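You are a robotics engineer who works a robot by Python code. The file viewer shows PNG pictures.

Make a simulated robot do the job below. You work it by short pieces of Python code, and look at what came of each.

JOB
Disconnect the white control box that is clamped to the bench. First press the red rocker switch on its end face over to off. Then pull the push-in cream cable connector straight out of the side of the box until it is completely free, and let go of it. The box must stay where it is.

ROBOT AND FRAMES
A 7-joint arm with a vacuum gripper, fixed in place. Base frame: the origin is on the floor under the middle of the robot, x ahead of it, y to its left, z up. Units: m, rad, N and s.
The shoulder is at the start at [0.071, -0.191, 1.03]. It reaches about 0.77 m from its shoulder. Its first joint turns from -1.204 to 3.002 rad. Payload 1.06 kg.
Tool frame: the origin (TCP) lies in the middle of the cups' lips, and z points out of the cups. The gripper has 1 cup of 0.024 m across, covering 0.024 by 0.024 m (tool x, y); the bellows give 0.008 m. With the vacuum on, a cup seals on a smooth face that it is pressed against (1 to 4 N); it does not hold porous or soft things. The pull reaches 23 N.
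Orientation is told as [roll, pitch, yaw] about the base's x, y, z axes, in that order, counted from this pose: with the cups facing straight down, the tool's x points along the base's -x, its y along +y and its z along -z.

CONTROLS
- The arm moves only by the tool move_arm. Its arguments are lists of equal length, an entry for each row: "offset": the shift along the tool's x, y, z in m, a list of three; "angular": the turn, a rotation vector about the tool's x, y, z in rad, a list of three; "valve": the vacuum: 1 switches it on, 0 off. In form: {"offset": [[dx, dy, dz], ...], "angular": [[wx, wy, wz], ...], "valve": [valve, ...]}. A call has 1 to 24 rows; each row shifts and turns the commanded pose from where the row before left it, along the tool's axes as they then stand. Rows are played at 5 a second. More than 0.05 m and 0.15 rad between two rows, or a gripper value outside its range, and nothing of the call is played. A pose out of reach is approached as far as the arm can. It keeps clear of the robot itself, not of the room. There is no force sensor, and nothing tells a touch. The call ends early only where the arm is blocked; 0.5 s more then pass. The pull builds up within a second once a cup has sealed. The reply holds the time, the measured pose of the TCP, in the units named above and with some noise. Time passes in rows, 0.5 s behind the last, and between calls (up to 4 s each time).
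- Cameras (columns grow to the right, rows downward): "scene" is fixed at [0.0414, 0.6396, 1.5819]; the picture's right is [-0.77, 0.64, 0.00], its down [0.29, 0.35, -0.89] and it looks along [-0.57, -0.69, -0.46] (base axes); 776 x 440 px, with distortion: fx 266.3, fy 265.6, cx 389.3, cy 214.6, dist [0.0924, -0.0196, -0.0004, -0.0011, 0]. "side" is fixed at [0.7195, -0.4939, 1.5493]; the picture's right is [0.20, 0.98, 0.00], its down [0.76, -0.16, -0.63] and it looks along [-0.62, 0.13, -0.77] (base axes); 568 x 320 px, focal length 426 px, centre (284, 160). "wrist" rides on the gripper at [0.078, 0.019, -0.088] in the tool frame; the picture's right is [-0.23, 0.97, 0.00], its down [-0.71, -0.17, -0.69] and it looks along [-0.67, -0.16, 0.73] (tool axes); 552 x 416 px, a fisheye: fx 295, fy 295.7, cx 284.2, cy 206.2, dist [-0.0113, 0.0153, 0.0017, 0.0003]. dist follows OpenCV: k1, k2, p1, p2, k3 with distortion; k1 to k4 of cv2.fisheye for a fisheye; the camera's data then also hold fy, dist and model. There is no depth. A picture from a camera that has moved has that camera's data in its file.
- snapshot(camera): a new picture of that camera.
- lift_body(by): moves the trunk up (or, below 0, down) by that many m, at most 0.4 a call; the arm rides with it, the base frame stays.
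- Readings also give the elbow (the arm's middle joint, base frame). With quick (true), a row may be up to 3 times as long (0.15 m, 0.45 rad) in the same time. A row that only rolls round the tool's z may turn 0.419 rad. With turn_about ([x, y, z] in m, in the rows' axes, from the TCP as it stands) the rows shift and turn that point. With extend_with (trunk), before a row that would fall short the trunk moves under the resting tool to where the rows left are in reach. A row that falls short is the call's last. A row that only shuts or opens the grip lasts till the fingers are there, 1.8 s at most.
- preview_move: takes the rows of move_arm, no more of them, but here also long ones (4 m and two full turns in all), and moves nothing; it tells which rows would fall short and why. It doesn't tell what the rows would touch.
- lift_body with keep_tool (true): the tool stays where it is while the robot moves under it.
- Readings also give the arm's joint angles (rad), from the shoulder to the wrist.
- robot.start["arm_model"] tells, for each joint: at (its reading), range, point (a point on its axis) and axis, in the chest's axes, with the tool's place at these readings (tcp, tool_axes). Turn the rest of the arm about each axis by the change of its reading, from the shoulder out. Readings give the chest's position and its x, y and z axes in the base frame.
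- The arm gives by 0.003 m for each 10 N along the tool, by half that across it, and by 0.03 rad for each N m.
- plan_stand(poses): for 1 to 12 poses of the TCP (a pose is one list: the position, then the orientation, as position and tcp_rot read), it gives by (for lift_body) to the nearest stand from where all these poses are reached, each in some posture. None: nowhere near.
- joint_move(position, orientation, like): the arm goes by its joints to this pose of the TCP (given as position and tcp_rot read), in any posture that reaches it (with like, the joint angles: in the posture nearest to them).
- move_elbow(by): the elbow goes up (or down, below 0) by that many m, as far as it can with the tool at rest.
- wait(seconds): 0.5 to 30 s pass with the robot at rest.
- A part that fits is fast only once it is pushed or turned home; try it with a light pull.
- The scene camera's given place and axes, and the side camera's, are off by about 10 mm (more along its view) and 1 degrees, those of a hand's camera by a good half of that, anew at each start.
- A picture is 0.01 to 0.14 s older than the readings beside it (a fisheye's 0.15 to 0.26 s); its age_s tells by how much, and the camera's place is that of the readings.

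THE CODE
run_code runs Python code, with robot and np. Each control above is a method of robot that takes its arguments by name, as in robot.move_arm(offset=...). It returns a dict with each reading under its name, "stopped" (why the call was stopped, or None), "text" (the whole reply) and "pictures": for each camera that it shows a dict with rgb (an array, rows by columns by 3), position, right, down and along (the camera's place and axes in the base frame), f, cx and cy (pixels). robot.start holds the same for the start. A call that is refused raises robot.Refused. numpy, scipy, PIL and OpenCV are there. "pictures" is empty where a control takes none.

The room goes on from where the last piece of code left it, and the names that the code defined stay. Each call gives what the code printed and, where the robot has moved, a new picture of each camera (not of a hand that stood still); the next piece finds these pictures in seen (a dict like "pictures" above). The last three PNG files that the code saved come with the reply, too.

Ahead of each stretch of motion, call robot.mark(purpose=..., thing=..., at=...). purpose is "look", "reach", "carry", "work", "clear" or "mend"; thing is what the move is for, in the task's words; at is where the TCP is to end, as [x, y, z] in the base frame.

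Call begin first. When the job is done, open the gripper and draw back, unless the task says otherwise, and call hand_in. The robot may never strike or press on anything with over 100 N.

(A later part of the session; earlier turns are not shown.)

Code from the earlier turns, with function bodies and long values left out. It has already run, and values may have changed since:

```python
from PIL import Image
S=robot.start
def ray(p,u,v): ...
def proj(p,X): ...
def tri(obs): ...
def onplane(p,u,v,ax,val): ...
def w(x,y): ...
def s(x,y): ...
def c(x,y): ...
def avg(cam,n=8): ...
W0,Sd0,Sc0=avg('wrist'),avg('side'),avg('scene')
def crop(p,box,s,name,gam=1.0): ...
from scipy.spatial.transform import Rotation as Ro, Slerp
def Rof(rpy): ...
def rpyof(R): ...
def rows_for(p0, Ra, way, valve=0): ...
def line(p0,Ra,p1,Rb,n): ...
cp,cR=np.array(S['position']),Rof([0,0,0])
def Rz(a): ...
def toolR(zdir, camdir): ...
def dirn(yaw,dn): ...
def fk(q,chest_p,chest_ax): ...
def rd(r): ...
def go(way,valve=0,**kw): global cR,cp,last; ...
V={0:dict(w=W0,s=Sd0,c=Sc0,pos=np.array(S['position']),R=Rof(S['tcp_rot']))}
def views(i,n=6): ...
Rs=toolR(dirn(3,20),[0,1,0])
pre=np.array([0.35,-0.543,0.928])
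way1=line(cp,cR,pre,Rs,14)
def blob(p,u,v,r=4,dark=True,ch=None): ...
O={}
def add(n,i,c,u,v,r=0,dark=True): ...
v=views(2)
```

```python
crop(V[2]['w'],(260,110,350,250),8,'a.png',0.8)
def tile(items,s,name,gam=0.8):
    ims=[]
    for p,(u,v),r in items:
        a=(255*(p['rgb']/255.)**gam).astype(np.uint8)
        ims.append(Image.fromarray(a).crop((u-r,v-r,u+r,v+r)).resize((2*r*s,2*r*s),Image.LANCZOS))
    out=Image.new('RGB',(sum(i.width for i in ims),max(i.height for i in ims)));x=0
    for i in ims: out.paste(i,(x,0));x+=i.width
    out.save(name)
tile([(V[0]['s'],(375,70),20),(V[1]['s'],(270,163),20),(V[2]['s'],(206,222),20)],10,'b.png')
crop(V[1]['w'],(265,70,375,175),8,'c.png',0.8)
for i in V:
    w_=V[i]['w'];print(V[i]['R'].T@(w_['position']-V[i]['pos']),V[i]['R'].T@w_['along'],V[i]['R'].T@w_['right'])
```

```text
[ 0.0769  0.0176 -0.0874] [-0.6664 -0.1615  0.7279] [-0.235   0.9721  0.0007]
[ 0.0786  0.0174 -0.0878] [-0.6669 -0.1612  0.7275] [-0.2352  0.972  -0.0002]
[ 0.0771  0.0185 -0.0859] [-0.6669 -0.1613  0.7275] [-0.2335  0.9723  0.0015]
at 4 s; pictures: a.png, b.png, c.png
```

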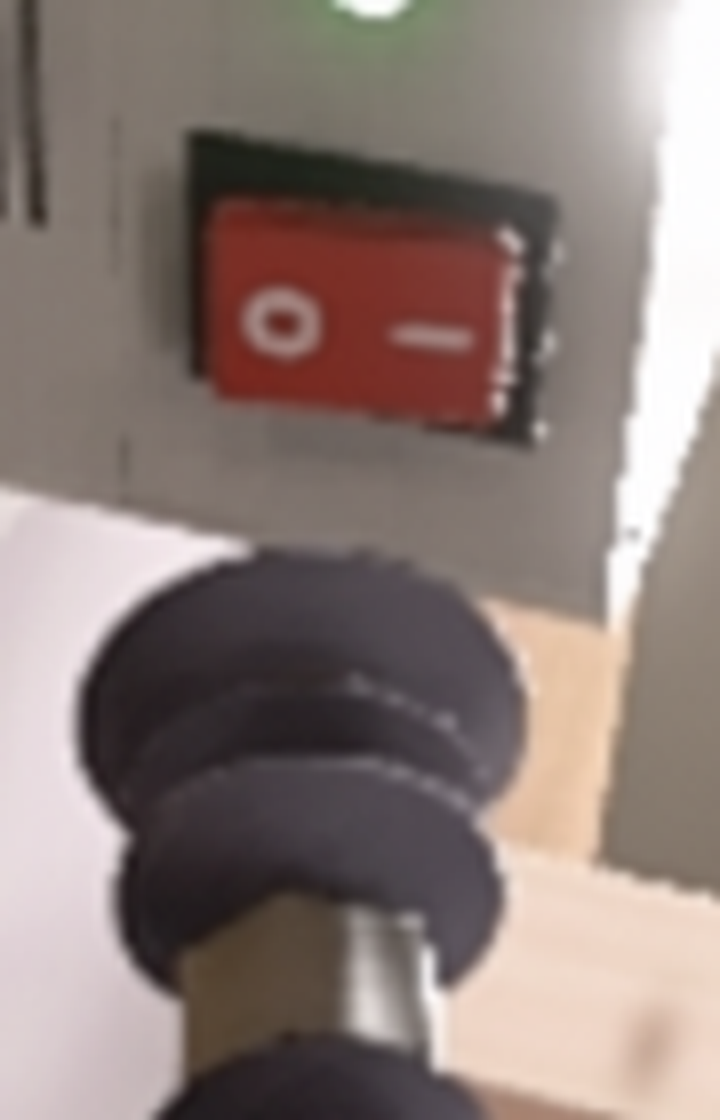

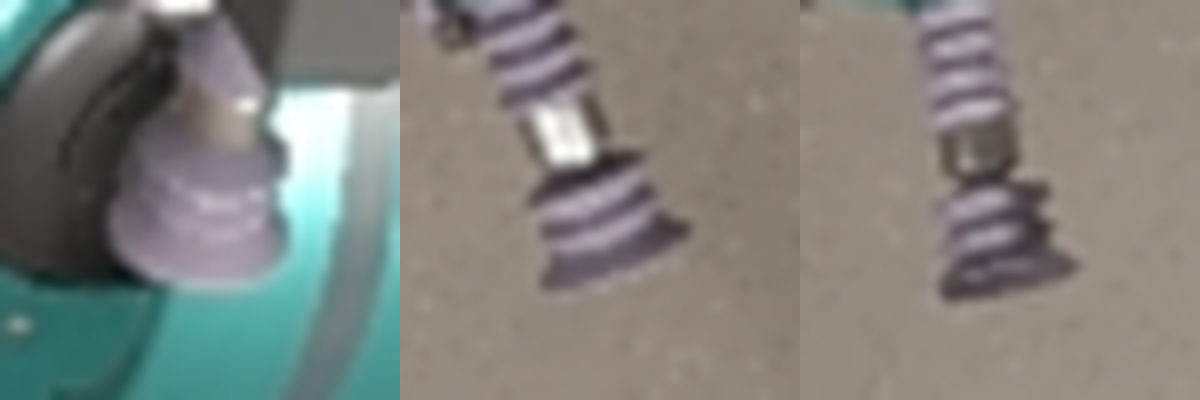

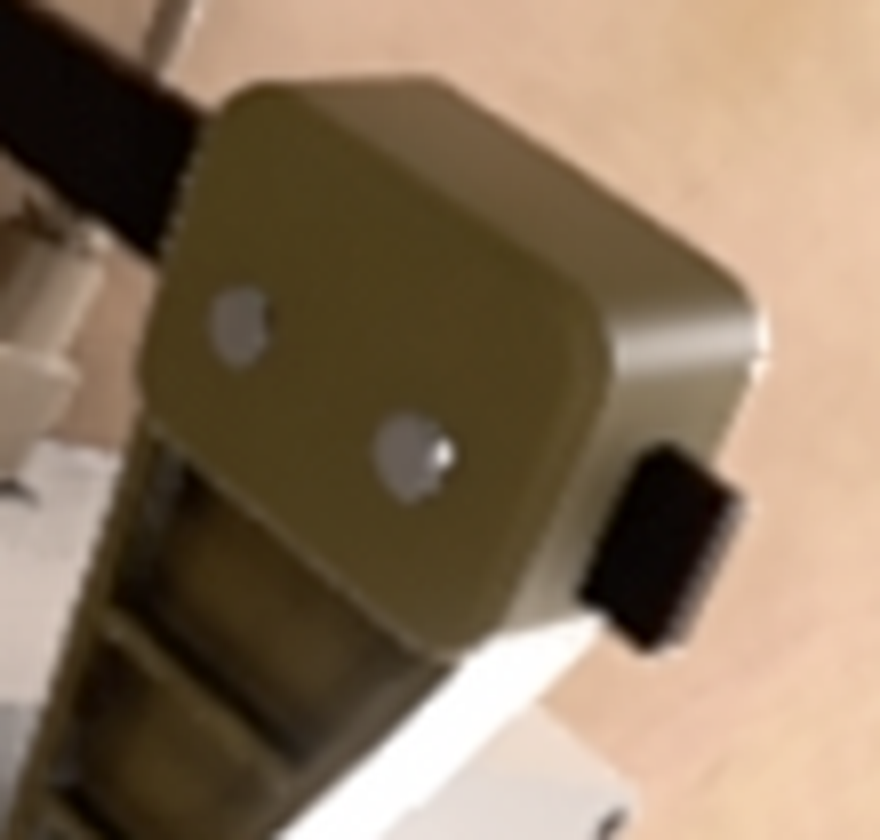

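```python
from scipy.optimize import least_squares
from scipy.ndimage import map_coordinates
# cup rim outline in wrist view 0
g=V[0]['w']['rgb'].astype(float)[:,:,0]
rim=[]
for a in np.radians(np.arange(-100,101,12.5)):
    d=np.array([np.sin(a),-np.cos(a)]);rr=np.arange(12,36,0.1)
    val=map_coordinates(g,[199+rr*d[1],297.3+rr*d[0]],order=3)
    gr=np.gradient(val);k=np.argmax(gr);rim.append((297.3+rr[k]*d[0],199+rr[k]*d[1]))
rim=np.array(rim);print(rim.T)
add('led',2,'w',306,105.5,9,False)
def cp_(i,c,box,s,n,x,y): add(n,i,c,box[0]+x/s-.5,box[1]+y/s-.5)
b2=((260,110),8);b1=((165,90),7);b0=((118,135),12)
cp_(2,'w',*b2,'O',282,323);cp_(2,'w',*b2,'I',431,336)
cp_(1,'w',*b1,'O',198,884);cp_(1,'w',*b1,'I',247,935)
cp_(0,'w',*b0,'O',241,467);cp_(0,'w',*b0,'I',218,528)
cp_(2,'w',*b2,'bzBL',187,130);cp_(1,'w',*b1,'bzBL',234,785);cp_(0,'w',*b0,'bzBL',348,434)
cp_(2,'w',*b2,'bzTL',558,197);cp_(1,'w',*b1,'bzTL',326,909)
cp_(2,'w',*b2,'bzTR',540,449);cp_(1,'w',*b1,'bzTR',270,1018);cp_(0,'w',*b0,'bzTR',158,608)
add('blk',2,'w',302.3,35.3);add('red',2,'w',301.7,70.8)
add('s1',0,'c',37.7,301.5);add('d1',0,'c',8.9,313);add('d2',0,'c',3.8,329.9)
add('d2',0,'w',188.9,204.5,2);add('d2',0,'s',261.3,281.3,2)
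add('bar',0,'w',207.1,187.5);add('bar',0,'s',301.5,210.5);add('bar',1,'w',265+700/8-.5,70+565/8-.5);add('bar',0,'c',26,316.5)
cupobs={(0,'s'):(374.3,74.0),(1,'s'):(271.15,168.5),(2,'s'):(206.5,229.5),(0,'c'):(42.8,273.3)}
camT=np.array([0.078,0.019,-0.088])
camT=np.mean([V[i]['R'].T@(V[i]['w']['position']-V[i]['pos']) for i in V],0)*0.5+0.5*camT
camR=Ro.from_matrix([V[i]['R'].T@np.array([V[i]['w'][k] for k in('right','down','along')]).T for i in V]).mean().as_matrix()
def setcam(p,pos,R):
    q={k:p[k] for k in p};q['position']=pos;q['right'],q['down'],q['along']=R.T;return q
def toolpose(i):
    w_=V[i]['w'];Rc=Ro.from_matrix(np.array([w_[k] for k in('right','down','along')]).T).as_matrix()
    Ra=Rc@camR.T;pa=w_['position']-Ra@camT
    return (pa+V[i]['pos'])/2,Ro.from_matrix([Ra,V[i]['R']]).mean().as_matrix()
def BA(extra=None,verbose=True,skip=()):
    global CAM,PT,WT,TP
    names=[n for n in O if len(O[n])>1 and n not in skip];ids=sorted(V)
    X0=[tri([(V[i][c],*uv) for (i,c),uv in O[n].items()])[0] for n in names]
    tp={i:toolpose(i) for i in ids}
    def unpack(x):
        cams={};T={}
        mt=camT+x[0:3];mR=camR@Ro.from_rotvec(x[3:6]).as_matrix()
        fixed={}
        for c,o in(('s',6),('c',12)):
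            p=V[0][c];R=Ro.from_matrix(np.array([p[k] for k in('right','down','along')]).T).as_matrix()
            fixed[c]=setcam(p,p['position']+x[o:o+3],R@Ro.from_rotvec(x[o+3:o+6]).as_matrix())
        for j,i in enumerate(ids):
            o=19+6*j;p=tp[i][0]+x[o:o+3];R=Ro.from_rotvec(x[o+3:o+6]).as_matrix()@tp[i][1];T[i]=(p,R)
            cams[i,'w']=setcam(V[i]['w'],p+R@mt,R@mR)
            for c in 'sc': cams[i,c]=dict(fixed[c],rgb=V[i][c]['rgb'])
        return cams,T,setcam(V[0]['w'],mt,mR),dict(zip(names,x[19+6*len(ids):].reshape(-1,3)))
    def res(x,show=False):
        cams,T,wt,pts=unpack(x);r=[x[0:3]/0.004,x[3:6]/0.01,x[6:9]/0.01,x[9:12]/0.017,x[12:15]/0.012,x[15:18]/0.017,[x[18]/0.0003]]
        for j in range(len(ids)): o=19+6*j;r+=[x[o:o+3]/0.0005,x[o+3:o+6]/0.001]
        for n in names:
            for k,uv in O[n].items():
                e=proj(cams[k],pts[n])[0]-uv;r.append(e/(1.5 if n.startswith('bar') or n.endswith('_') else 0.5))
                if show and np.abs(e).max()>0.8: print(n,k,e)
        for k,uv in cupobs.items():
            e=proj(cams[k],T[k[0]][0])[0]-uv;r.append(e/0.6)
            if show: print('cup',k,e)
        e=np.array([np.hypot(*onplane(wt,u,v,2,0)[:2])-0.012-x[18] for u,v in rim]);r.append(e/0.0003)
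        if show: print('rim',e*1000)
        if extra: r.append(extra(pts))
        return np.concatenate(r)
    sol=least_squares(res,np.r_[np.zeros(19+6*len(ids)),np.ravel(X0)],loss='soft_l1',x_scale=0.01)
    CAM,TP,WT,PT=unpack(sol.x)
    if verbose:
        res(sol.x,True);print(sol.cost,sol.x[:19])
        cov=np.linalg.inv(sol.jac.T@sol.jac);sd=np.sqrt(np.diag(cov))[19+6*len(ids):].reshape(-1,3)
        for n,s_ in zip(names,sd): print(n,PT[n],s_)
def ex(p): return np.array([p['s1'][2]-p['s2'][2],p['s2'][2]-p['s3'][2],p['d1'][2]-p['d2'][2],p['blk'][2]-p['red'][2],p['bzTL'][2]-p['bzTR'][2]])/0.0005
BA(ex)
```

```text
[[269.233  269.1268 270.737  274.3264 278.7617 283.2376 288.1292 292.6249
  297.3    301.9751 306.5976 311.545  316.3745 320.6284 324.2493 325.4732
  317.6855]
 [203.949  197.7699 191.8825 187.0407 183.4445 180.6735 179.3331 177.912
  177.8    177.912  179.0612 180.4355 182.9946 186.856  191.7789 197.7699
  202.5945]]
s3 (0, 'w') [-1.5766  0.5661]
s3 (1, 'w') [-0.0082 -1.1859]
bar (0, 'w') [-0.7448  1.8765]
bar (1, 'w') [-0.3405 -1.9634]
bar (0, 'c') [-1.2119 -1.2859]
cup (0, 's') [-0.2112 -0.0864]
cup (1, 's') [1.0788 0.2269]
cup (2, 's') [ 0.2077 -0.0532]
cup (0, 'c') [0.0867 0.0571]
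rim [ 0.2363  0.0027  0.0269 -0.059  -0.12    0.0136 -0.1649  0.0928 -0.0164
  0.0583 -0.0811  0.0693  0.1072  0.0491  0.192   0.0897 -3.0987]
35.921359178516234 [ 0.0054 -0.0036 -0.0077  0.01   -0.0032 -0.0203 -0.0043 -0.0024 -0.0046
 -0.0094  0.0109  0.0019 -0.006  -0.0055 -0.001   0.0032  0.0129  0.0011
  0.0001]
s1 [ 0.4124 -0.5675  0.9364] [0.0011 0.0011 0.0009]
s2 [ 0.4069 -0.4633  0.9365] [0.0014 0.0012 0.001 ]
s3 [ 0.5707 -0.4541  0.9365] [0.0036 0.0026 0.0011]
led [ 0.4009 -0.5195  0.9156] [0.0016 0.0012 0.0009]
blk [ 0.399  -0.4811  0.9127] [0.0017 0.0012 0.001 ]
red [ 0.4002 -0.4999  0.9126] [0.0018 0.0012 0.001 ]
d1 [ 0.4631 -0.5528  0.9361] [0.0012 0.0014 0.0012]
O [ 0.3966 -0.5457  0.9114] [0.002  0.0015 0.001 ]
I [ 0.3989 -0.5458  0.9218] [0.0019 0.0014 0.0009]
bzBL [ 0.4025 -0.5347  0.9018] [0.002  0.0015 0.0011]
bzTL [ 0.4015 -0.5341  0.9295] [0.0019 0.0014 0.0009]
bzTR [ 0.4034 -0.5557  0.9295] [0.002  0.0016 0.0009]
d2 [ 0.459  -0.4718  0.936 ] [0.0011 0.0012 0.0013]
bar [ 0.3893 -0.397   1.0013] [0.002  0.0015 0.0016]
at 4 s; pictures: none, as the robot has not moved
```

```python
rim=rim[:-1]
BA(ex)
def uv(b,x,y): return (b[0][0]+x/b[1]-.5,b[0][1]+y/b[1]-.5)
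for nm,a,b in [('rk bottom near',(216,236),(196,838)),('rk bottom far',(214,398),(166,888)),('rk top far',(492,422),(260,990))]:
    print(nm,tri([(CAM[2,'w'],*uv(b2,*a)),(CAM[1,'w'],*uv(b1,*b))]))
bs=((255,265),14)
for nm,a,b in [('blk -x,+y',(676,160),(425,262)),('blk +x,+y',(765,178),(462,440)),('taper end',(752,68),(572,292)),('taper end+x',(790,72),(584,372))]:
    print(nm,tri([(CAM[1,'w'],*uv(b1,*a)),(CAM[0,'s'],*uv(bs,*b))]))
for z in (0.880,0.885):
    print([onplane(CAM[1,'w'],*uv(b1,*a),2,z) for a in [(617,262),(708,281),(676,160),(765,178)]])
print('box edges',[onplane(CAM[0,'s'],*o[1:],2,0.936) for o in (s(100,412),s(130,700),s(497,380),s(580,695),s(290,367))])
print('bottom corner',tri([(CAM[1,'w'],*uv(b1,38,775)),(CAM[2,'w'],227,162.5),(CAM[0,'w'],*uv(b0,275,315))]))
```

```text
s3 (0, 'w') [-1.629   0.5533]
s3 (1, 'w') [-0.0035 -1.1422]
bar (0, 'w') [-0.7419  1.8532]
bar (1, 'w') [-0.3248 -1.9562]
bar (0, 'c') [-1.1648 -1.2754]
cup (0, 's') [-0.2073 -0.0806]
cup (1, 's') [1.0445 0.2195]
cup (2, 's') [ 0.174  -0.0738]
cup (0, 'c') [0.0837 0.0504]
rim [ 0.1613 -0.0314  0.0247 -0.0394 -0.088   0.0504 -0.1276  0.1261  0.0104
  0.0751 -0.0776  0.0544  0.0681 -0.0211  0.0828 -0.0624]
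26.23287007381021 [ 0.0054 -0.0037 -0.0076  0.0106 -0.0029 -0.0212 -0.004  -0.002  -0.0048
 -0.0089  0.0104  0.0016 -0.0061 -0.0057 -0.0009  0.0035  0.0127  0.0005
  0.0002]
s1 [ 0.4124 -0.5674  0.9363] [0.0011 0.0012 0.0009]
s2 [ 0.4068 -0.4633  0.9364] [0.0014 0.0012 0.001 ]
s3 [ 0.5705 -0.454   0.9364] [0.0036 0.0026 0.0011]
led [ 0.4009 -0.5194  0.9155] [0.0016 0.0012 0.0009]
blk [ 0.399  -0.481   0.9126] [0.0017 0.0012 0.001 ]
red [ 0.4002 -0.4999  0.9125] [0.0018 0.0012 0.001 ]
d1 [ 0.4631 -0.5527  0.936 ] [0.0012 0.0014 0.0012]
O [ 0.3966 -0.5456  0.9113] [0.002  0.0015 0.001 ]
I [ 0.399  -0.5457  0.9217] [0.0019 0.0015 0.0009]
bzBL [ 0.4025 -0.5347  0.9018] [0.002  0.0015 0.0011]
bzTL [ 0.4015 -0.534   0.9294] [0.0019 0.0014 0.0009]
bzTR [ 0.4034 -0.5556  0.9295] [0.002  0.0016 0.0009]
d2 [ 0.459  -0.4717  0.9358] [0.0011 0.0012 0.0013]
bar [ 0.3893 -0.397   1.0011] [0.002  0.0015 0.0016]
rk bottom near (array([ 0.396 , -0.54  ,  0.9067]), [np.float64(0.0008058068810927692), np.float64(0.0008058068810927692)])
rk bottom far (array([ 0.3959, -0.5518,  0.9063]), [np.float64(0.0006730951615836282), np.float64(0.0006730951615837123)])
rk top far (array([ 0.4019, -0.553 ,  0.926 ]), [np.float64(0.00032946331704942095), np.float64(0.00032946331704959903)])
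blk -x,+y (array([ 0.4454, -0.4338,  0.8772]), [np.float64(0.0015399575229719732), np.float64(0.0015399575229718156)])
blk +x,+y (array([ 0.4668, -0.4329,  0.876 ]), [np.float64(0.00039117536328448947), np.float64(0.00039117536328441856)])
taper end (array([ 0.4516, -0.4172,  0.8747]), [np.float64(0.0011835113565667184), np.float64(0.001183511356566837)])
taper end+x (array([ 0.4609, -0.4167,  0.8733]), [np.float64(5.3460093400792236e-06), np.float64(5.346009340240663e-06)])
[array([ 0.4428, -0.4524,  0.88  ]), array([ 0.4636, -0.451 ,  0.88  ]), array([ 0.4419, -0.4346,  0.88  ]), array([ 0.4617, -0.4323,  0.88  ])]
[array([ 0.4371, -0.4507,  0.885 ]), array([ 0.4573, -0.4494,  0.885 ]), array([ 0.4362, -0.4333,  0.885 ]), array([ 0.4555, -0.4311,  0.885 ])]
box edges [array([ 0.4062, -0.574 ,  0.936 ]), array([ 0.4956, -0.5721,  0.936 ]), array([ 0.4207, -0.4528,  0.936 ]), array([ 0.5203, -0.4479,  0.936 ]), array([ 0.4032, -0.5151,  0.936 ])]
bottom corner (array([ 0.4024, -0.5679,  0.8613]), [np.float64(0.0009382868984819398), np.float64(0.00046483744560156564), np.float64(0.0004970489961141603)])
at 4 s; pictures: none, as the robot has not moved
```

```python
zd=Rs[:,2];up=np.array([0,0,1.])-zd*zd[2];up/=np.linalg.norm(up)
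contact=np.array([0.3962,-0.5457,0.9098])-0.012*up
contact[2]-=0.0004
p8=contact-0.008*zd
mid=contact-0.022*zd+np.array([0,0,0.002])
robot.mark(purpose='reach',thing='red rocker switch',at=p8.tolist())
go([((cp+mid)/2,Rs),(mid,Rs),(contact-0.013*zd,Rs),(p8,Rs)])
v=views(3)
crop(v['w'],(250,130,360,250),8,'a.png',0.8)
```

```text
time_s: 5.0
position: [0.3849, -0.5466, 0.9019]
tcp_rot: [1.212, -0.202, -1.44]
joint angles: [0.422, 0.632, 1.093, 1.634, -1.749, 1.285, -2.615]
elbow: [0.0581, -0.3935, 0.805]
joints allow a turn about the tool's z of: [5.934, -0.349]
trunk travel left (down, up): [-0.325, 0.167]
chest position: [0.0535, -0.001, 1.0413]
chest axes: [[0.8539, 0.0, -0.5205], [0.0, 1.0, 0.0], [0.5205, 0.0, 0.8539]]
cmd [ 0.3846 -0.5463  0.9009] err [ 0.0003 -0.0003  0.001 ] [0.0052 0.0024 0.0014]
at 5 s; pictures: scene, wrist, side, a.png
```

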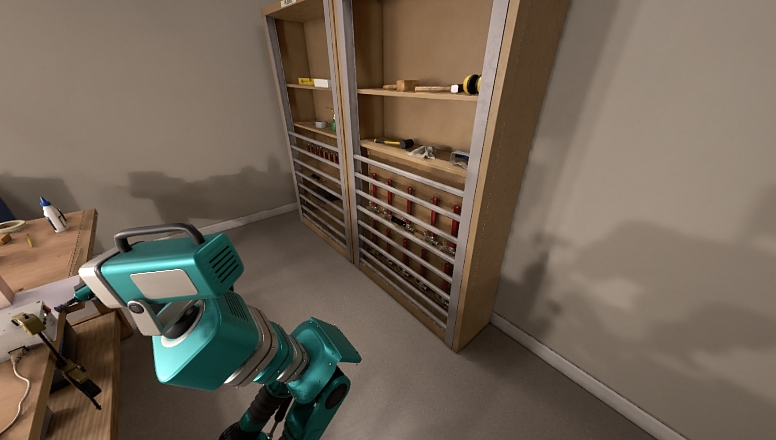

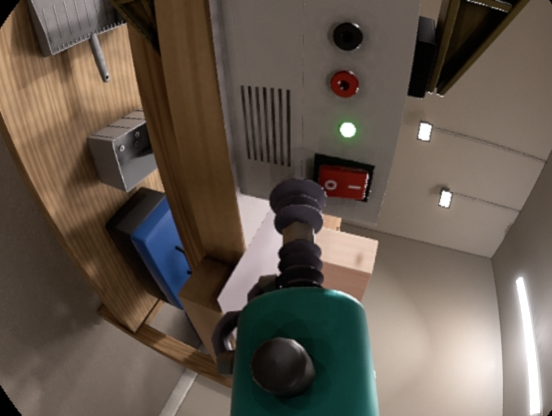

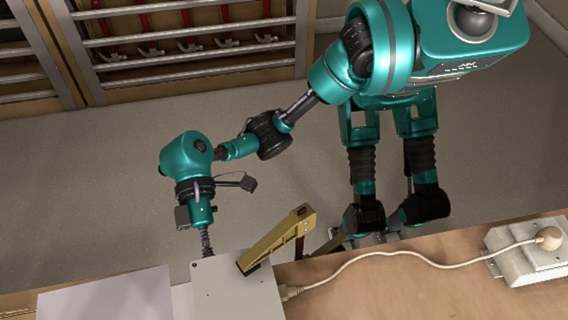

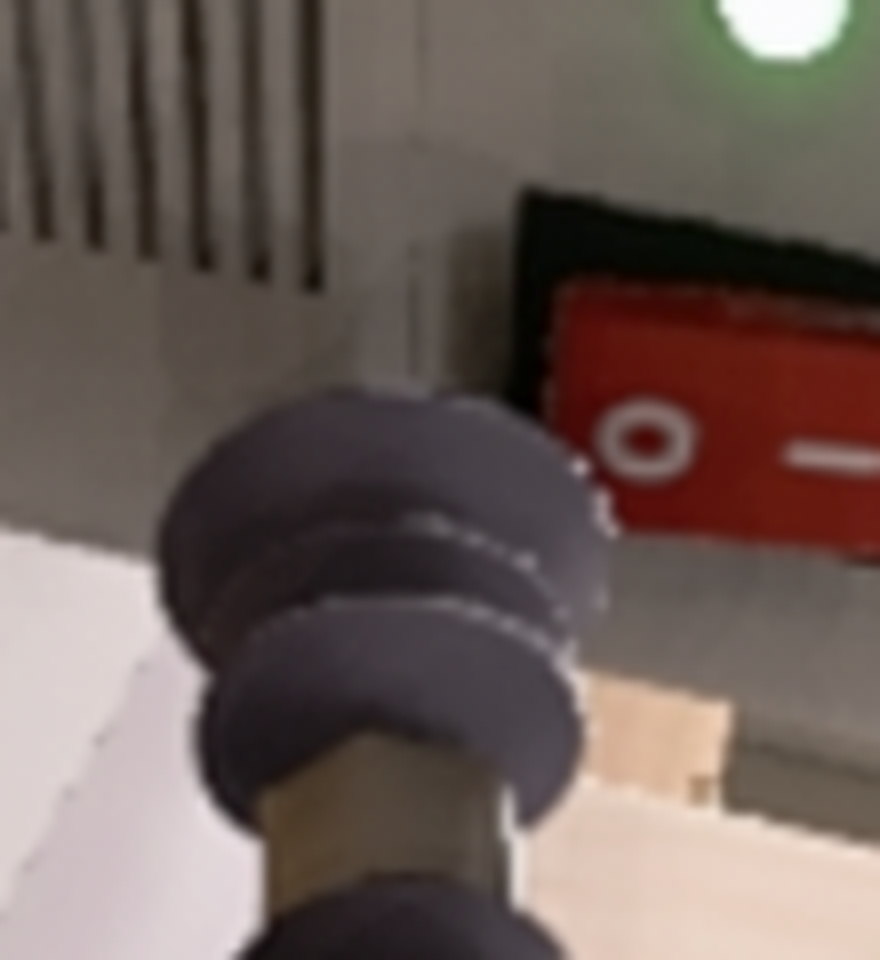

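```python
b3=((250,130),8)
cp_(3,'w',*b3,'O',647,440);cp_(3,'w',*b3,'bzBL',520,186)
add('led',3,'w',347.5,129.5,10,False);add('blk',3,'w',347,35.5);add('red',3,'w',343.8,83.7)
print({n:(proj(setcam(V[3]['w'],toolpose(3)[0]+toolpose(3)[1]@WT['position'],toolpose(3)[1]@np.array([WT[k] for k in('right','down','along')]).T),PT[n]),O[n][3,'w']) for n in('O','bzBL','led','blk','red')})
BA(ex)
print(TP[3][0]-cp, TP[3][0]+0.008*zd+0.012*up)
```

```text
{'O': (array([[325.382 , 190.0225]]), (330.375, 184.5)), 'bzBL': (array([[310.5732, 158.445 ]]), (314.5, 152.75)), 'led': (array([[343.4636, 135.3914]]), (np.float64(347.44318911770256), np.float64(129.41706026827885))), 'blk': (array([[344.5846,  42.1216]]), (347, 35.5)), 'red': (array([[340.7795,  89.6109]]), (343.8, 83.7))}
s3 (0, 'w') [-1.5522  0.5826]
s3 (1, 'w') [-0.0132 -1.2546]
bar (0, 'w') [-0.732   1.8628]
bar (1, 'w') [-0.3243 -1.967 ]
bar (0, 'c') [-1.1726 -1.2836]
cup (0, 's') [-0.1849 -0.0894]
cup (1, 's') [0.9527 0.24  ]
cup (2, 's') [0.1209 0.0223]
cup (0, 'c') [0.0782 0.0442]
rim [ 0.1648 -0.0232  0.0337 -0.0325 -0.0843  0.0506 -0.13    0.1209  0.0038
  0.0675 -0.0851  0.0475  0.0631 -0.0231  0.0838 -0.0596]
34.595189338888375 [ 0.0052 -0.0039 -0.0077  0.0124 -0.0015 -0.0219 -0.0048 -0.0013 -0.0056
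 -0.0092  0.01    0.0004 -0.0067 -0.0057 -0.0005  0.0053  0.0119 -0.0015
  0.0002]
s1 [ 0.4124 -0.5666  0.9365] [0.0011 0.0012 0.001 ]
s2 [ 0.4066 -0.4626  0.9366] [0.0014 0.0012 0.001 ]
s3 [ 0.5697 -0.4528  0.9366] [0.0037 0.0026 0.0011]
led [ 0.4003 -0.5183  0.9163] [0.0015 0.0012 0.0008]
blk [ 0.399  -0.4804  0.9128] [0.0016 0.0012 0.0009]
red [ 0.4002 -0.4993  0.9129] [0.0017 0.0012 0.0009]
d1 [ 0.463  -0.5519  0.936 ] [0.0011 0.0014 0.0012]
O [ 0.3954 -0.5438  0.9127] [0.0018 0.0014 0.0009]
I [ 0.3986 -0.5445  0.9223] [0.0018 0.0014 0.0009]
bzBL [ 0.4017 -0.5332  0.9029] [0.0017 0.0013 0.0009]
bzTL [ 0.4011 -0.5329  0.9299] [0.0019 0.0014 0.0009]
bzTR [ 0.403  -0.5544  0.93  ] [0.0019 0.0015 0.0009]
d2 [ 0.4588 -0.471   0.9359] [0.0011 0.0012 0.0012]
bar [ 0.3891 -0.3966  1.0012] [0.002  0.0015 0.0016]
[ 0.0002 -0.0019  0.0004] [ 0.3964 -0.5476  0.9098]
at 5 s; pictures: none, as the robot has not moved
```

```python
c2=contact+np.array([-0.001,0.002,0.0008])
robot.mark(purpose='work',thing='red rocker switch',at=(c2+0.007*zd).tolist())
go([(c2-0.002*zd,Rs),(c2+0.002*zd,Rs),(c2+0.005*zd,Rs),(c2+0.007*zd,Rs)])
v=views(4)
crop(v['w'],(250,120,400,250),7,'a.png',0.8)
```

```text
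time_s: 6.1
position: [0.3969, -0.5452, 0.8968]
tcp_rot: [1.214, -0.202, -1.44]
joint angles: [0.443, 0.634, 1.054, 1.62, -1.763, 1.258, -2.615]
elbow: [0.0619, -0.3902, 0.8011]
joints allow a turn about the tool's z of: [6.109, -0.349]
trunk travel left (down, up): [-0.325, 0.167]
chest position: [0.0533, -0.0012, 1.0413]
chest axes: [[0.854, 0.0001, -0.5203], [0.0, 1.0, 0.0002], [0.5203, -0.0001, 0.854]]
cmd [ 0.3977 -0.5436  0.8965] err [-0.0008 -0.0016  0.0003] [0.0055 0.0005 0.0018]
at 6 s; pictures: scene, wrist, side, a.png
```

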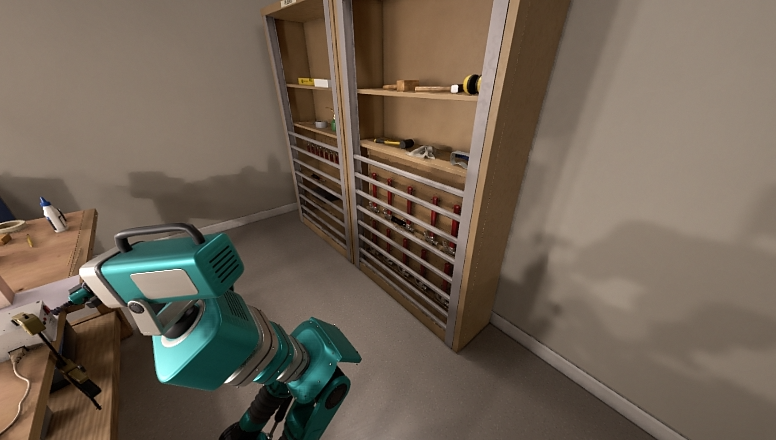

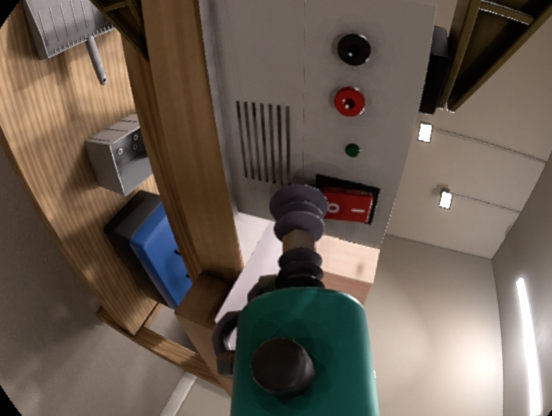

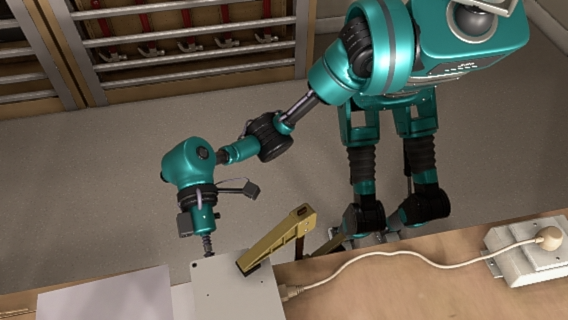

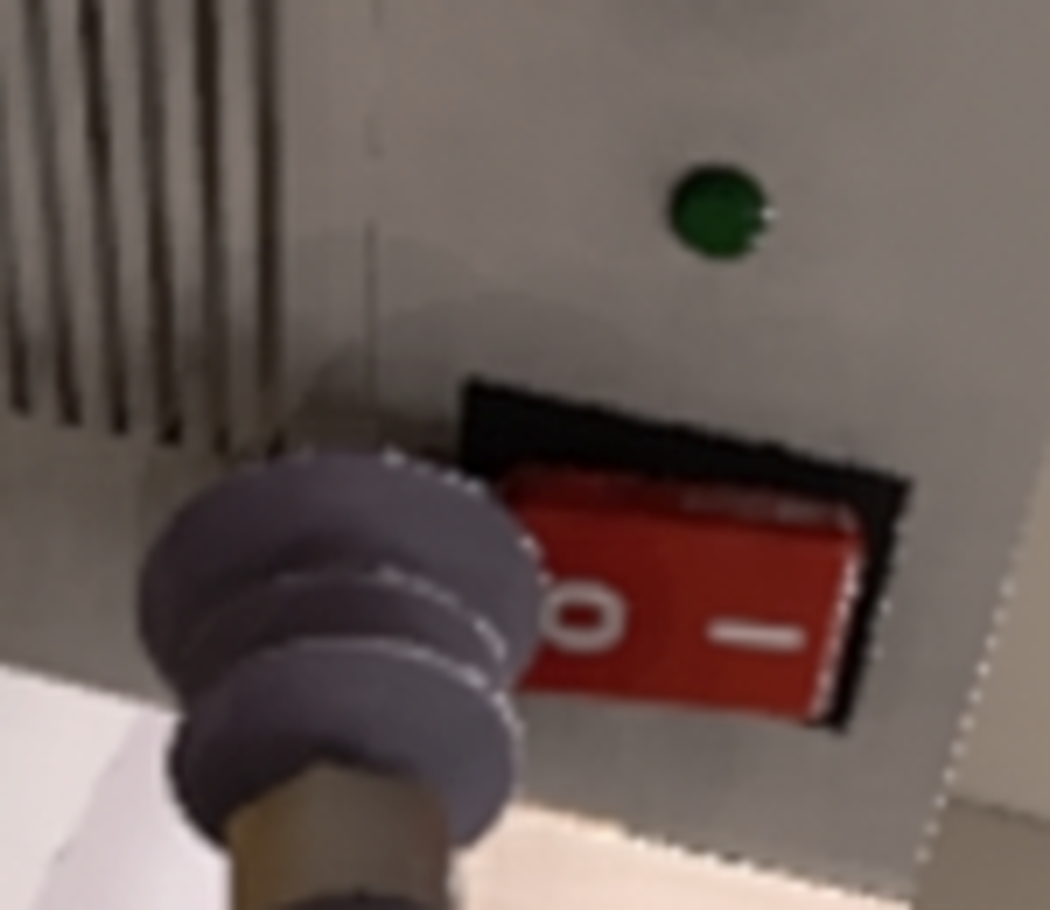

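```python
V[4]['w']=avg('wrist',6)
crop(V[4]['w'],(300,160,390,235),12,'a.png',0.6)
crop(V[3]['w'],(295,140,385,215),12,'b.png',0.6)
b4=((250,120),7)
cp_(4,'w',*b4,'bzBL',465,378);cp_(4,'w',*b4,'bzTL',910,482);cp_(4,'w',*b4,'bzTR',848,733)
add('blk',4,'w',353.7,48.7);add('red',4,'w',349.8,101)
BA(ex,False)
print(proj(CAM[4,'w'],[PT['O'],PT['I']]),uv(b4,585,618),uv(b4,757,635))
print(TP[4][0]-cp)
for n,q in(('O',(585,618)),('I',(757,635))): print(n,PT[n],onplane(CAM[4,'w'],*uv(b4,*q),1,PT[n][1]))
```

```text
[[332.6925 207.9016]
 [356.182  210.1582]] (333.07142857142856, 207.78571428571428) (357.6428571428571, 210.21428571428572)
[-0.0005 -0.0013  0.0001]
O [ 0.3962 -0.5434  0.9124] [ 0.3963 -0.5434  0.9126]
I [ 0.3995 -0.5441  0.9221] [ 0.3997 -0.5441  0.9227]
at 6 s; pictures: a.png, b.png
```

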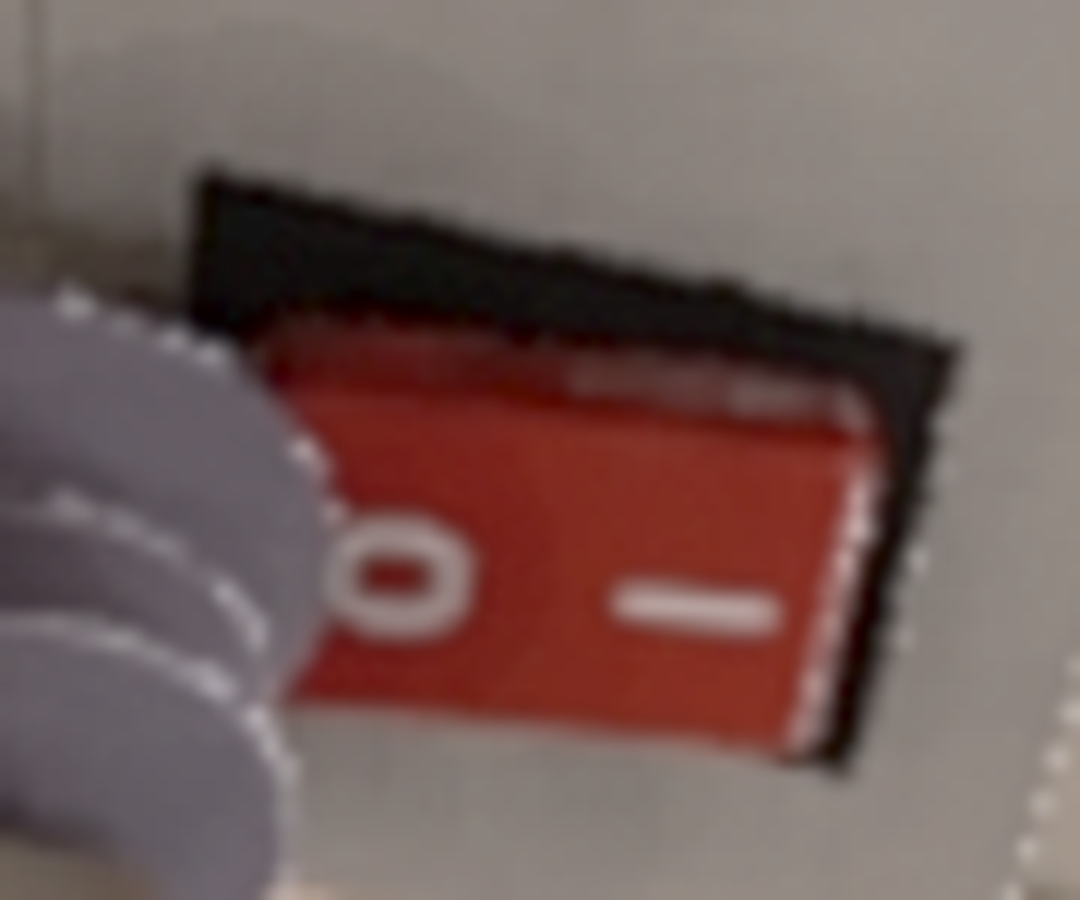

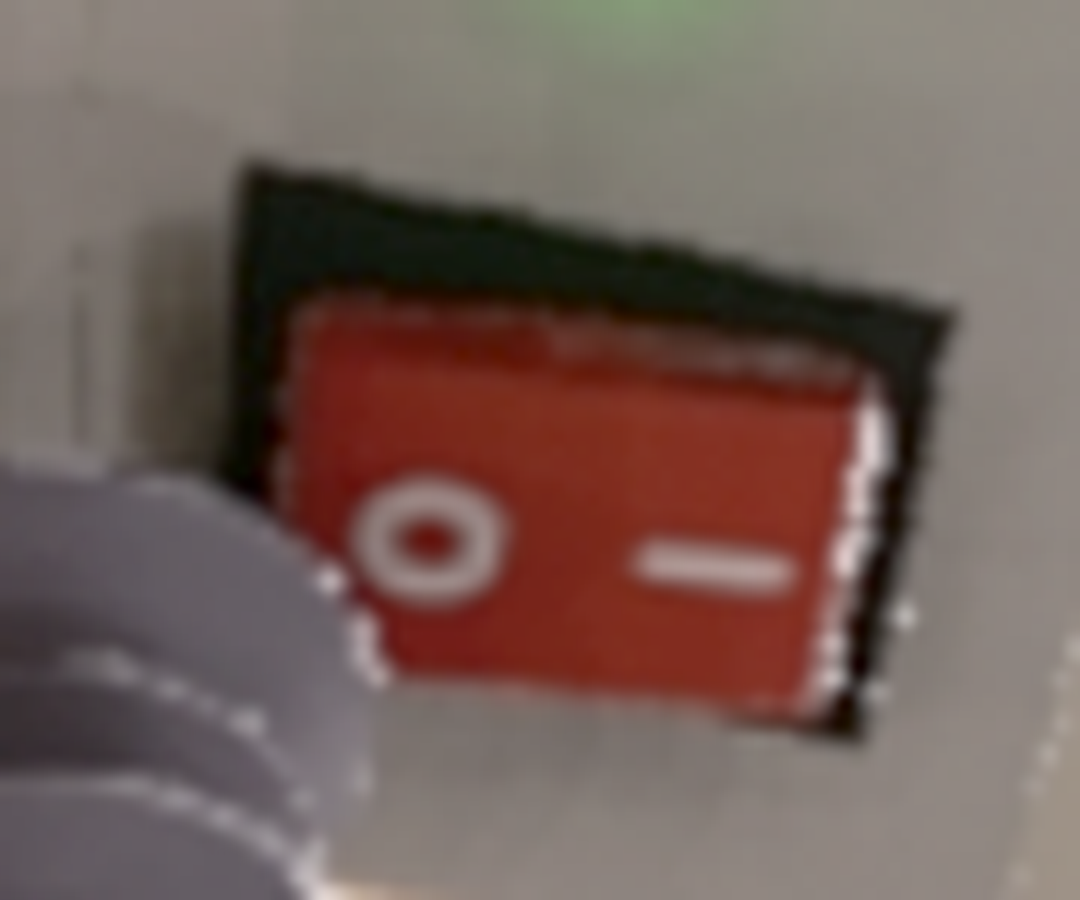

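```python
print(V[4]['w']['age_s'])
r=robot.wait(seconds=0.5);last=r;print(r['text'])
v=views(5)
crop(V[5]['w'],(260,140,400,240),8,'a.png',0.6)
```

```text
0.25
time_s: 6.6
position: [0.3973, -0.545, 0.897]
tcp_rot: [1.214, -0.202, -1.44]
joint angles: [0.443, 0.634, 1.052, 1.62, -1.763, 1.257, -2.613]
elbow: [0.061, -0.3882, 0.8043]
trunk travel left (down, up): [-0.325, 0.167]
chest position: [0.0533, -0.0011, 1.0413]
chest axes: [[0.854, 0.0, -0.5203], [0.0, 1.0, 0.0001], [0.5203, -0.0001, 0.854]]
at 7 s; pictures: scene, wrist, side, a.png
```

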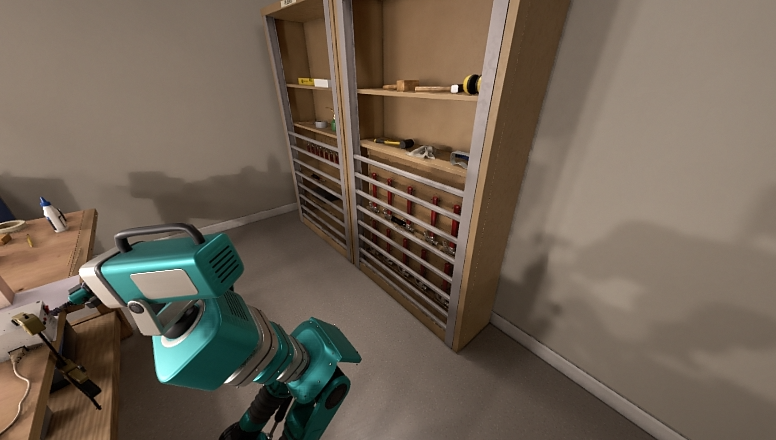

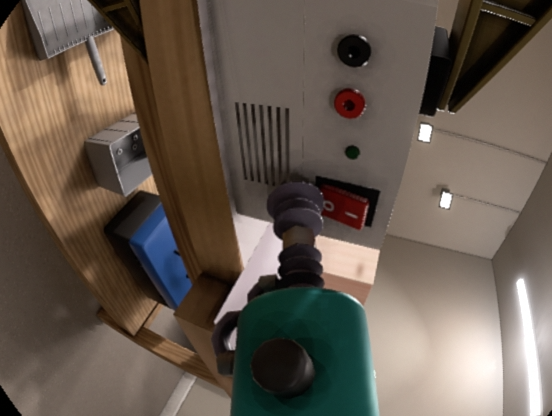

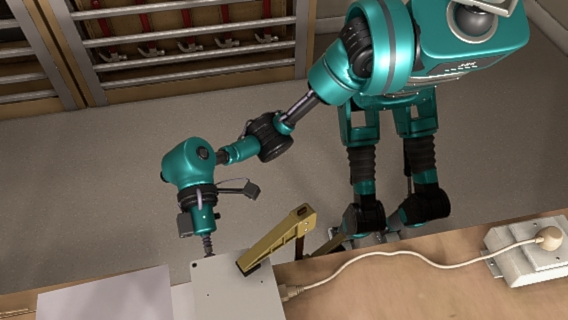

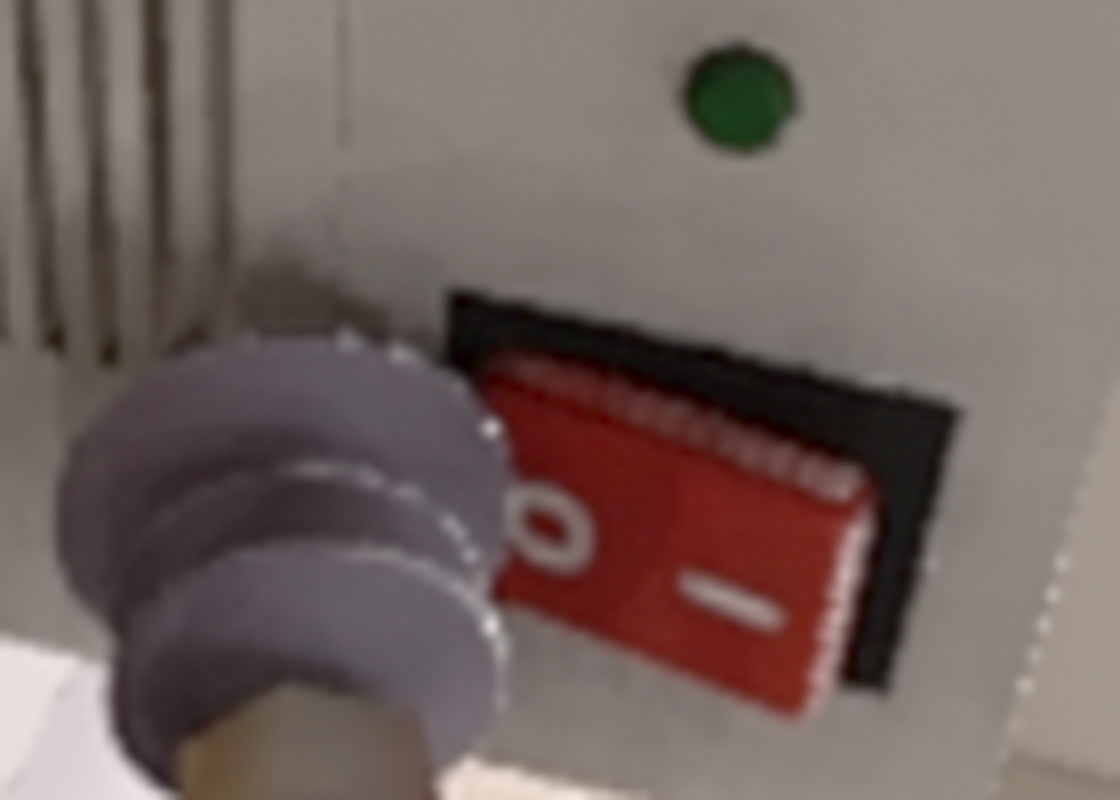

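```python
b5=((260,140),8)
cp_(5,'w',*b5,'bzBL',448,290);cp_(5,'w',*b5,'bzTL',963,410);cp_(5,'w',*b5,'bzTR',888,694)
add('blk',5,'w',353.9,50.2);add('red',5,'w',349.8,102.7);add('led',5,'w',352,152)
BA(ex,False)
crop(V[5]['s'],(155,150,275,270),9,'a.png',0.6)
crop(V[1]['s'],(185,60,315,180),9,'b.png',0.6)
crop(V[0]['s'],(330,0,430,90),10,'c.png',0.6)
```

```text
at 7 s; pictures: a.png, b.png, c.png
```

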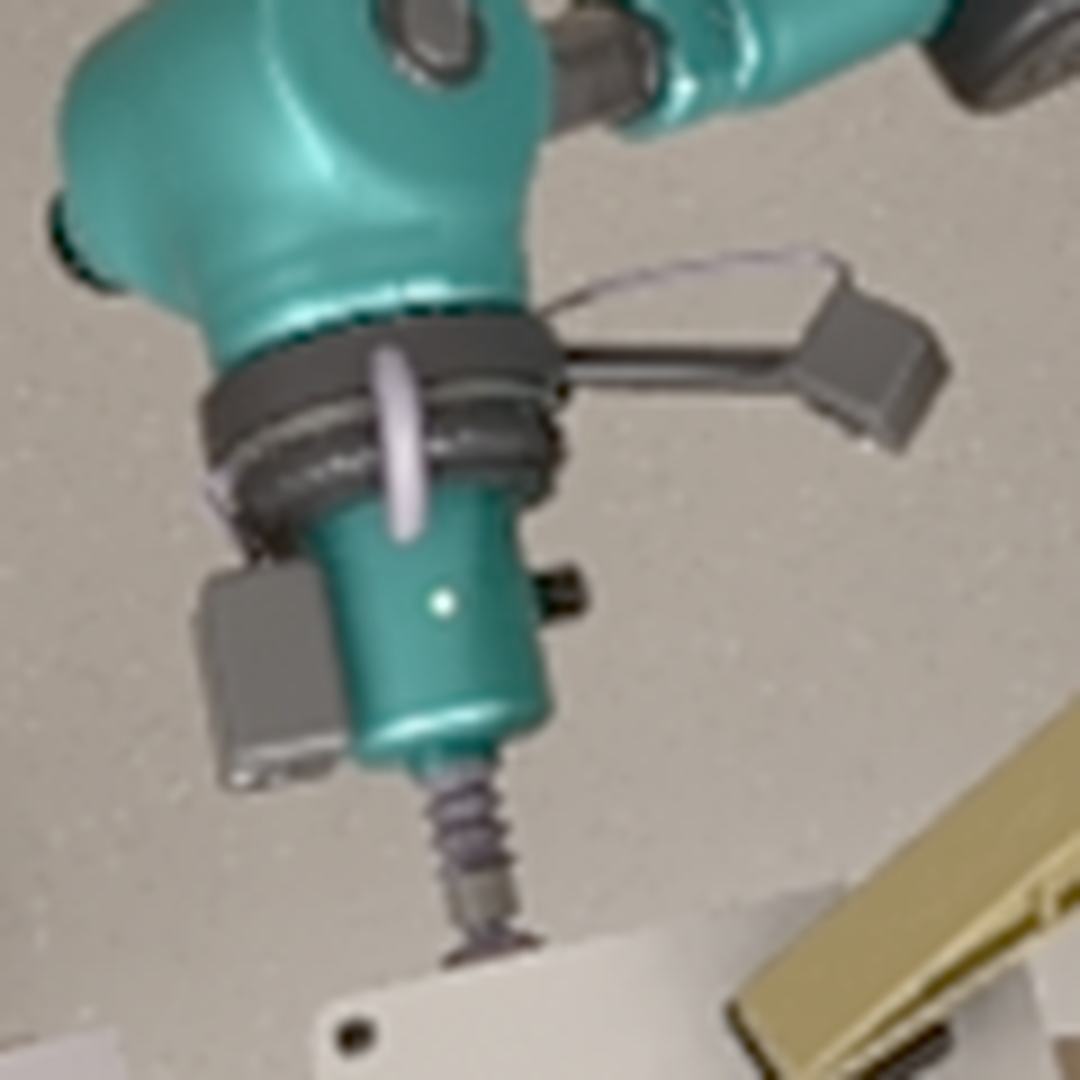

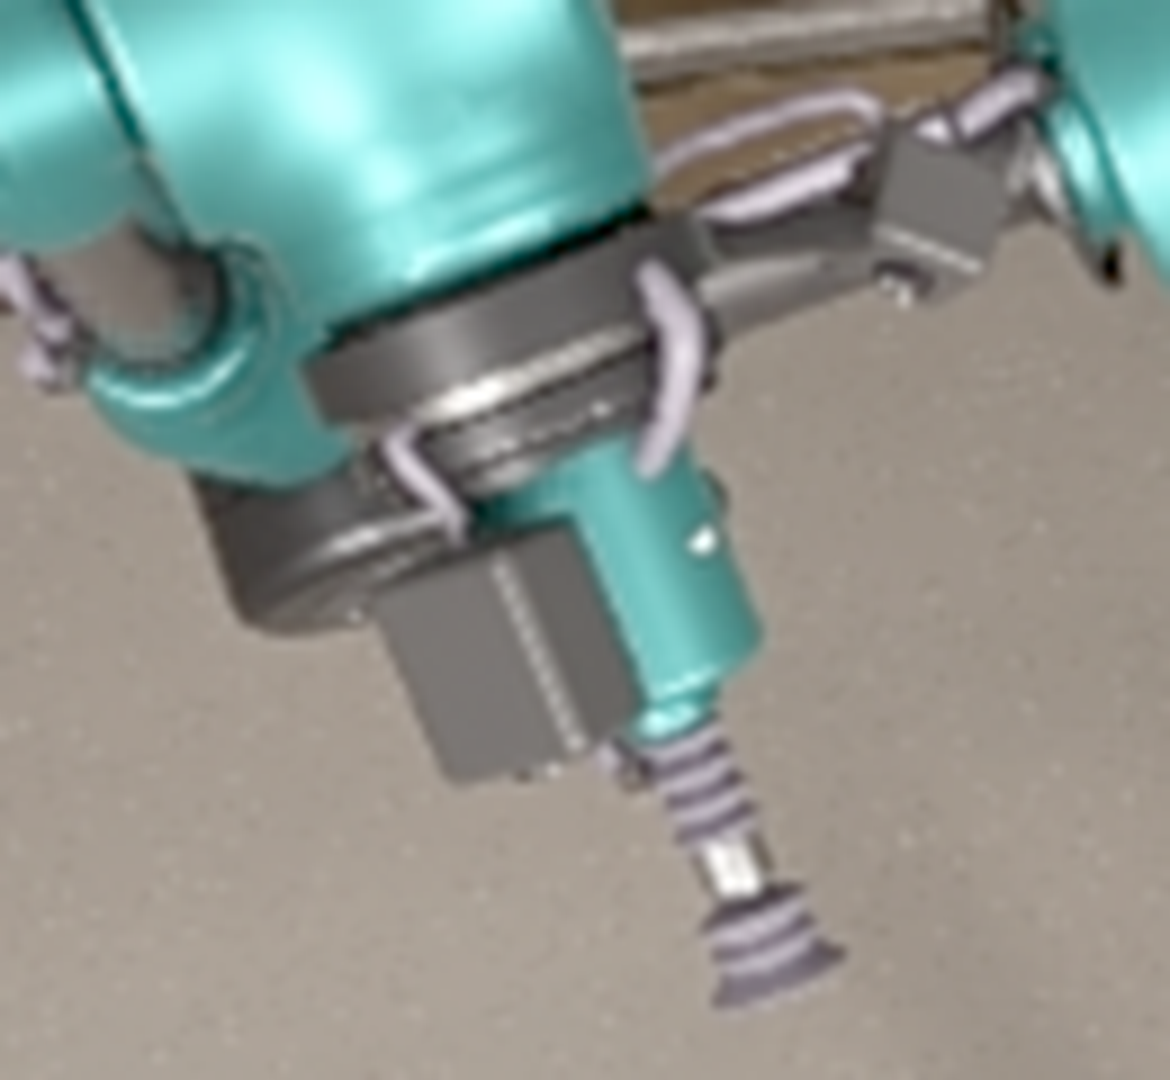

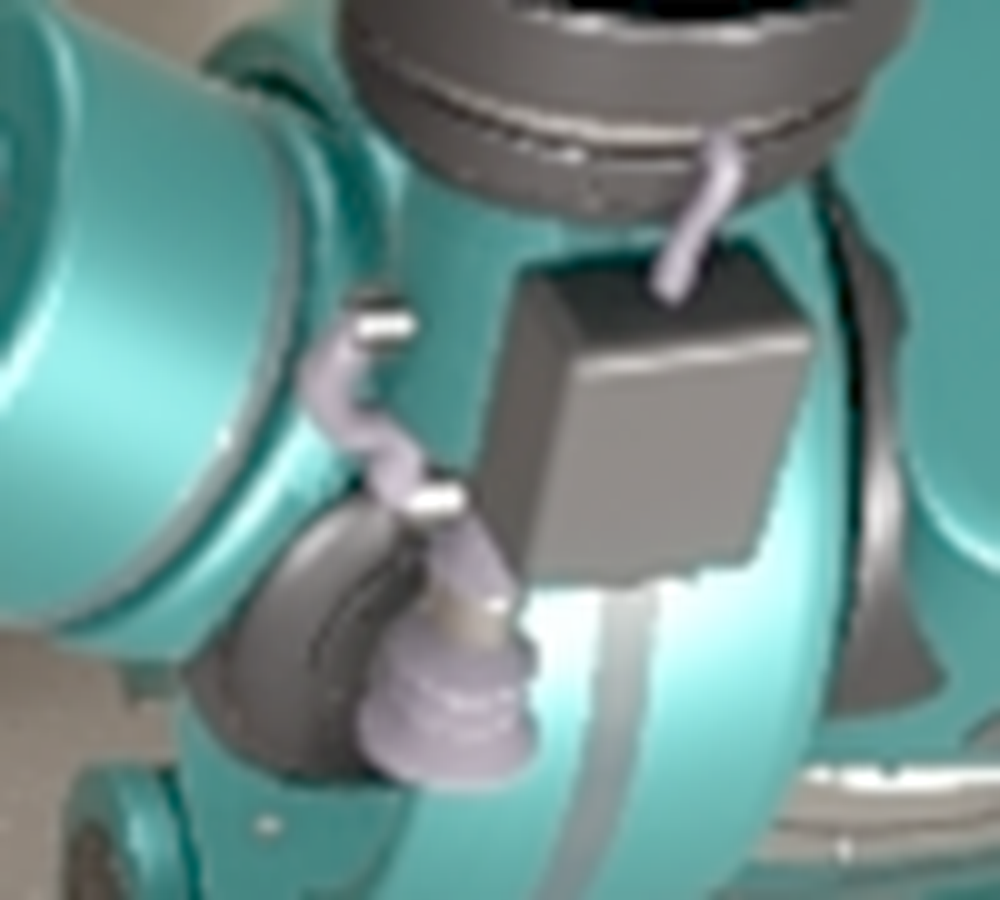

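```python
def intool(i,c='s'):
    p,R=TP[i];q=CAM[i,c];return setcam(q,R.T@(q['position']-p),R.T@np.array([q[k] for k in('right','down','along')]).T)
A5=((155,150),9);A1=((185,60),9);A0=((330,0),10)
def tt(*o): return tri([(intool(i),*uv(b,x,y)) for i,b,x,y in o])
print('vb top out +y',tt((0,A0,812,332),(1,A1,495,558),(5,A5,212,580)))
print('vb bot out +y',tt((0,A0,752,572),(1,A1,582,755),(5,A5,238,765)))
print('vb top out -y',tt((0,A0,572,368),(1,A1,378,608)))
print('vb bot out -y',tt((0,A0,520,585),(1,A1,452,782)))
print('led',tt((1,A1,703,541),(5,A5,443,602)))
print('fit',tt((1,A1,630,768),(0,A0,437,497)))
it=intool(5)
# silhouette points of view 5, on the plane through the axis that faces the camera
o=it['position'];n=np.array([o[0],o[1],0]);n/=np.linalg.norm(n)
for nm,q in dict(bodyR=(550,705),bodyL=(352,752),bodyRtop=(515,510),flR=(562,440),flL=(228,500),fl2R=(568,350),fl2L=(203,420),knob=(590,595),cam1=(950,368),cam2=(902,457),cam3=(845,283),cam4=(787,365),wrist=(48,220),wr2=(530,200)).items():
    a,d=ray(it,*uv(A5,*q));X=a-d*(a@n)/(d@n);print(nm,X,np.hypot(*X[:2]))
crop(V[0]['w'],(150,140,250,220),10,'a.png',0.6)
crop(V[0]['s'],(225,195,325,295),10,'b.png',0.8)
```

```text
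vb top out +y (array([-0.0394,  0.013 , -0.0899]), [np.float64(0.0019524533250890755), np.float64(0.001746606562334914), np.float64(0.0015539868159410101)])
vb bot out +y (array([-0.04 ,  0.014, -0.056]), [np.float64(0.0016824135972814233), np.float64(0.0012501093117634617), np.float64(0.0015474859415120423)])
vb top out -y (array([-0.0396, -0.0153, -0.0887]), [np.float64(0.0017344362267212035), np.float64(0.0017344362267212663)])
vb bot out -y (array([-0.0395, -0.0154, -0.058 ]), [np.float64(0.0014577703187159756), np.float64(0.0014577703187159839)])
led (array([ 0.0009,  0.0174, -0.0766]), [np.float64(6.835033831252094e-05), np.float64(6.835033831252434e-05)])
fit (array([-0.0039, -0.011 , -0.0446]), [np.float64(0.001031493735893255), np.float64(0.001031493735893247)])
bodyR [ 0.0192  0.0033 -0.0569] 0.0194657949091626
bodyL [-0.0171 -0.0029 -0.0562] 0.01730861554599543
bodyRtop [ 0.0199  0.0034 -0.0947] 0.020164334022599213
flR [ 0.0309  0.0053 -0.1063] 0.03136270898308589
flL [-0.0308 -0.0053 -0.1078] 0.031274060077568555
fl2R [ 0.0354  0.0061 -0.1235] 0.03589216030609742
fl2L [-0.0328 -0.0056 -0.124 ] 0.03323164402285707
knob [ 0.0303  0.0052 -0.0757] 0.03069251353042583
cam1 [ 0.1055  0.0181 -0.1049] 0.10708900377548189
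cam2 [ 0.0927  0.0159 -0.0895] 0.09401961036299693
cam3 [ 0.0895  0.0154 -0.1259] 0.09083528664073509
cam4 [ 0.0752  0.0129 -0.112 ] 0.07628778627534076
wrist [-0.0542 -0.0093 -0.1687] 0.05503052933109857
wr2 [ 0.0341  0.0058 -0.1547] 0.034569052212406304
at 7 s; pictures: a.png, b.png
```

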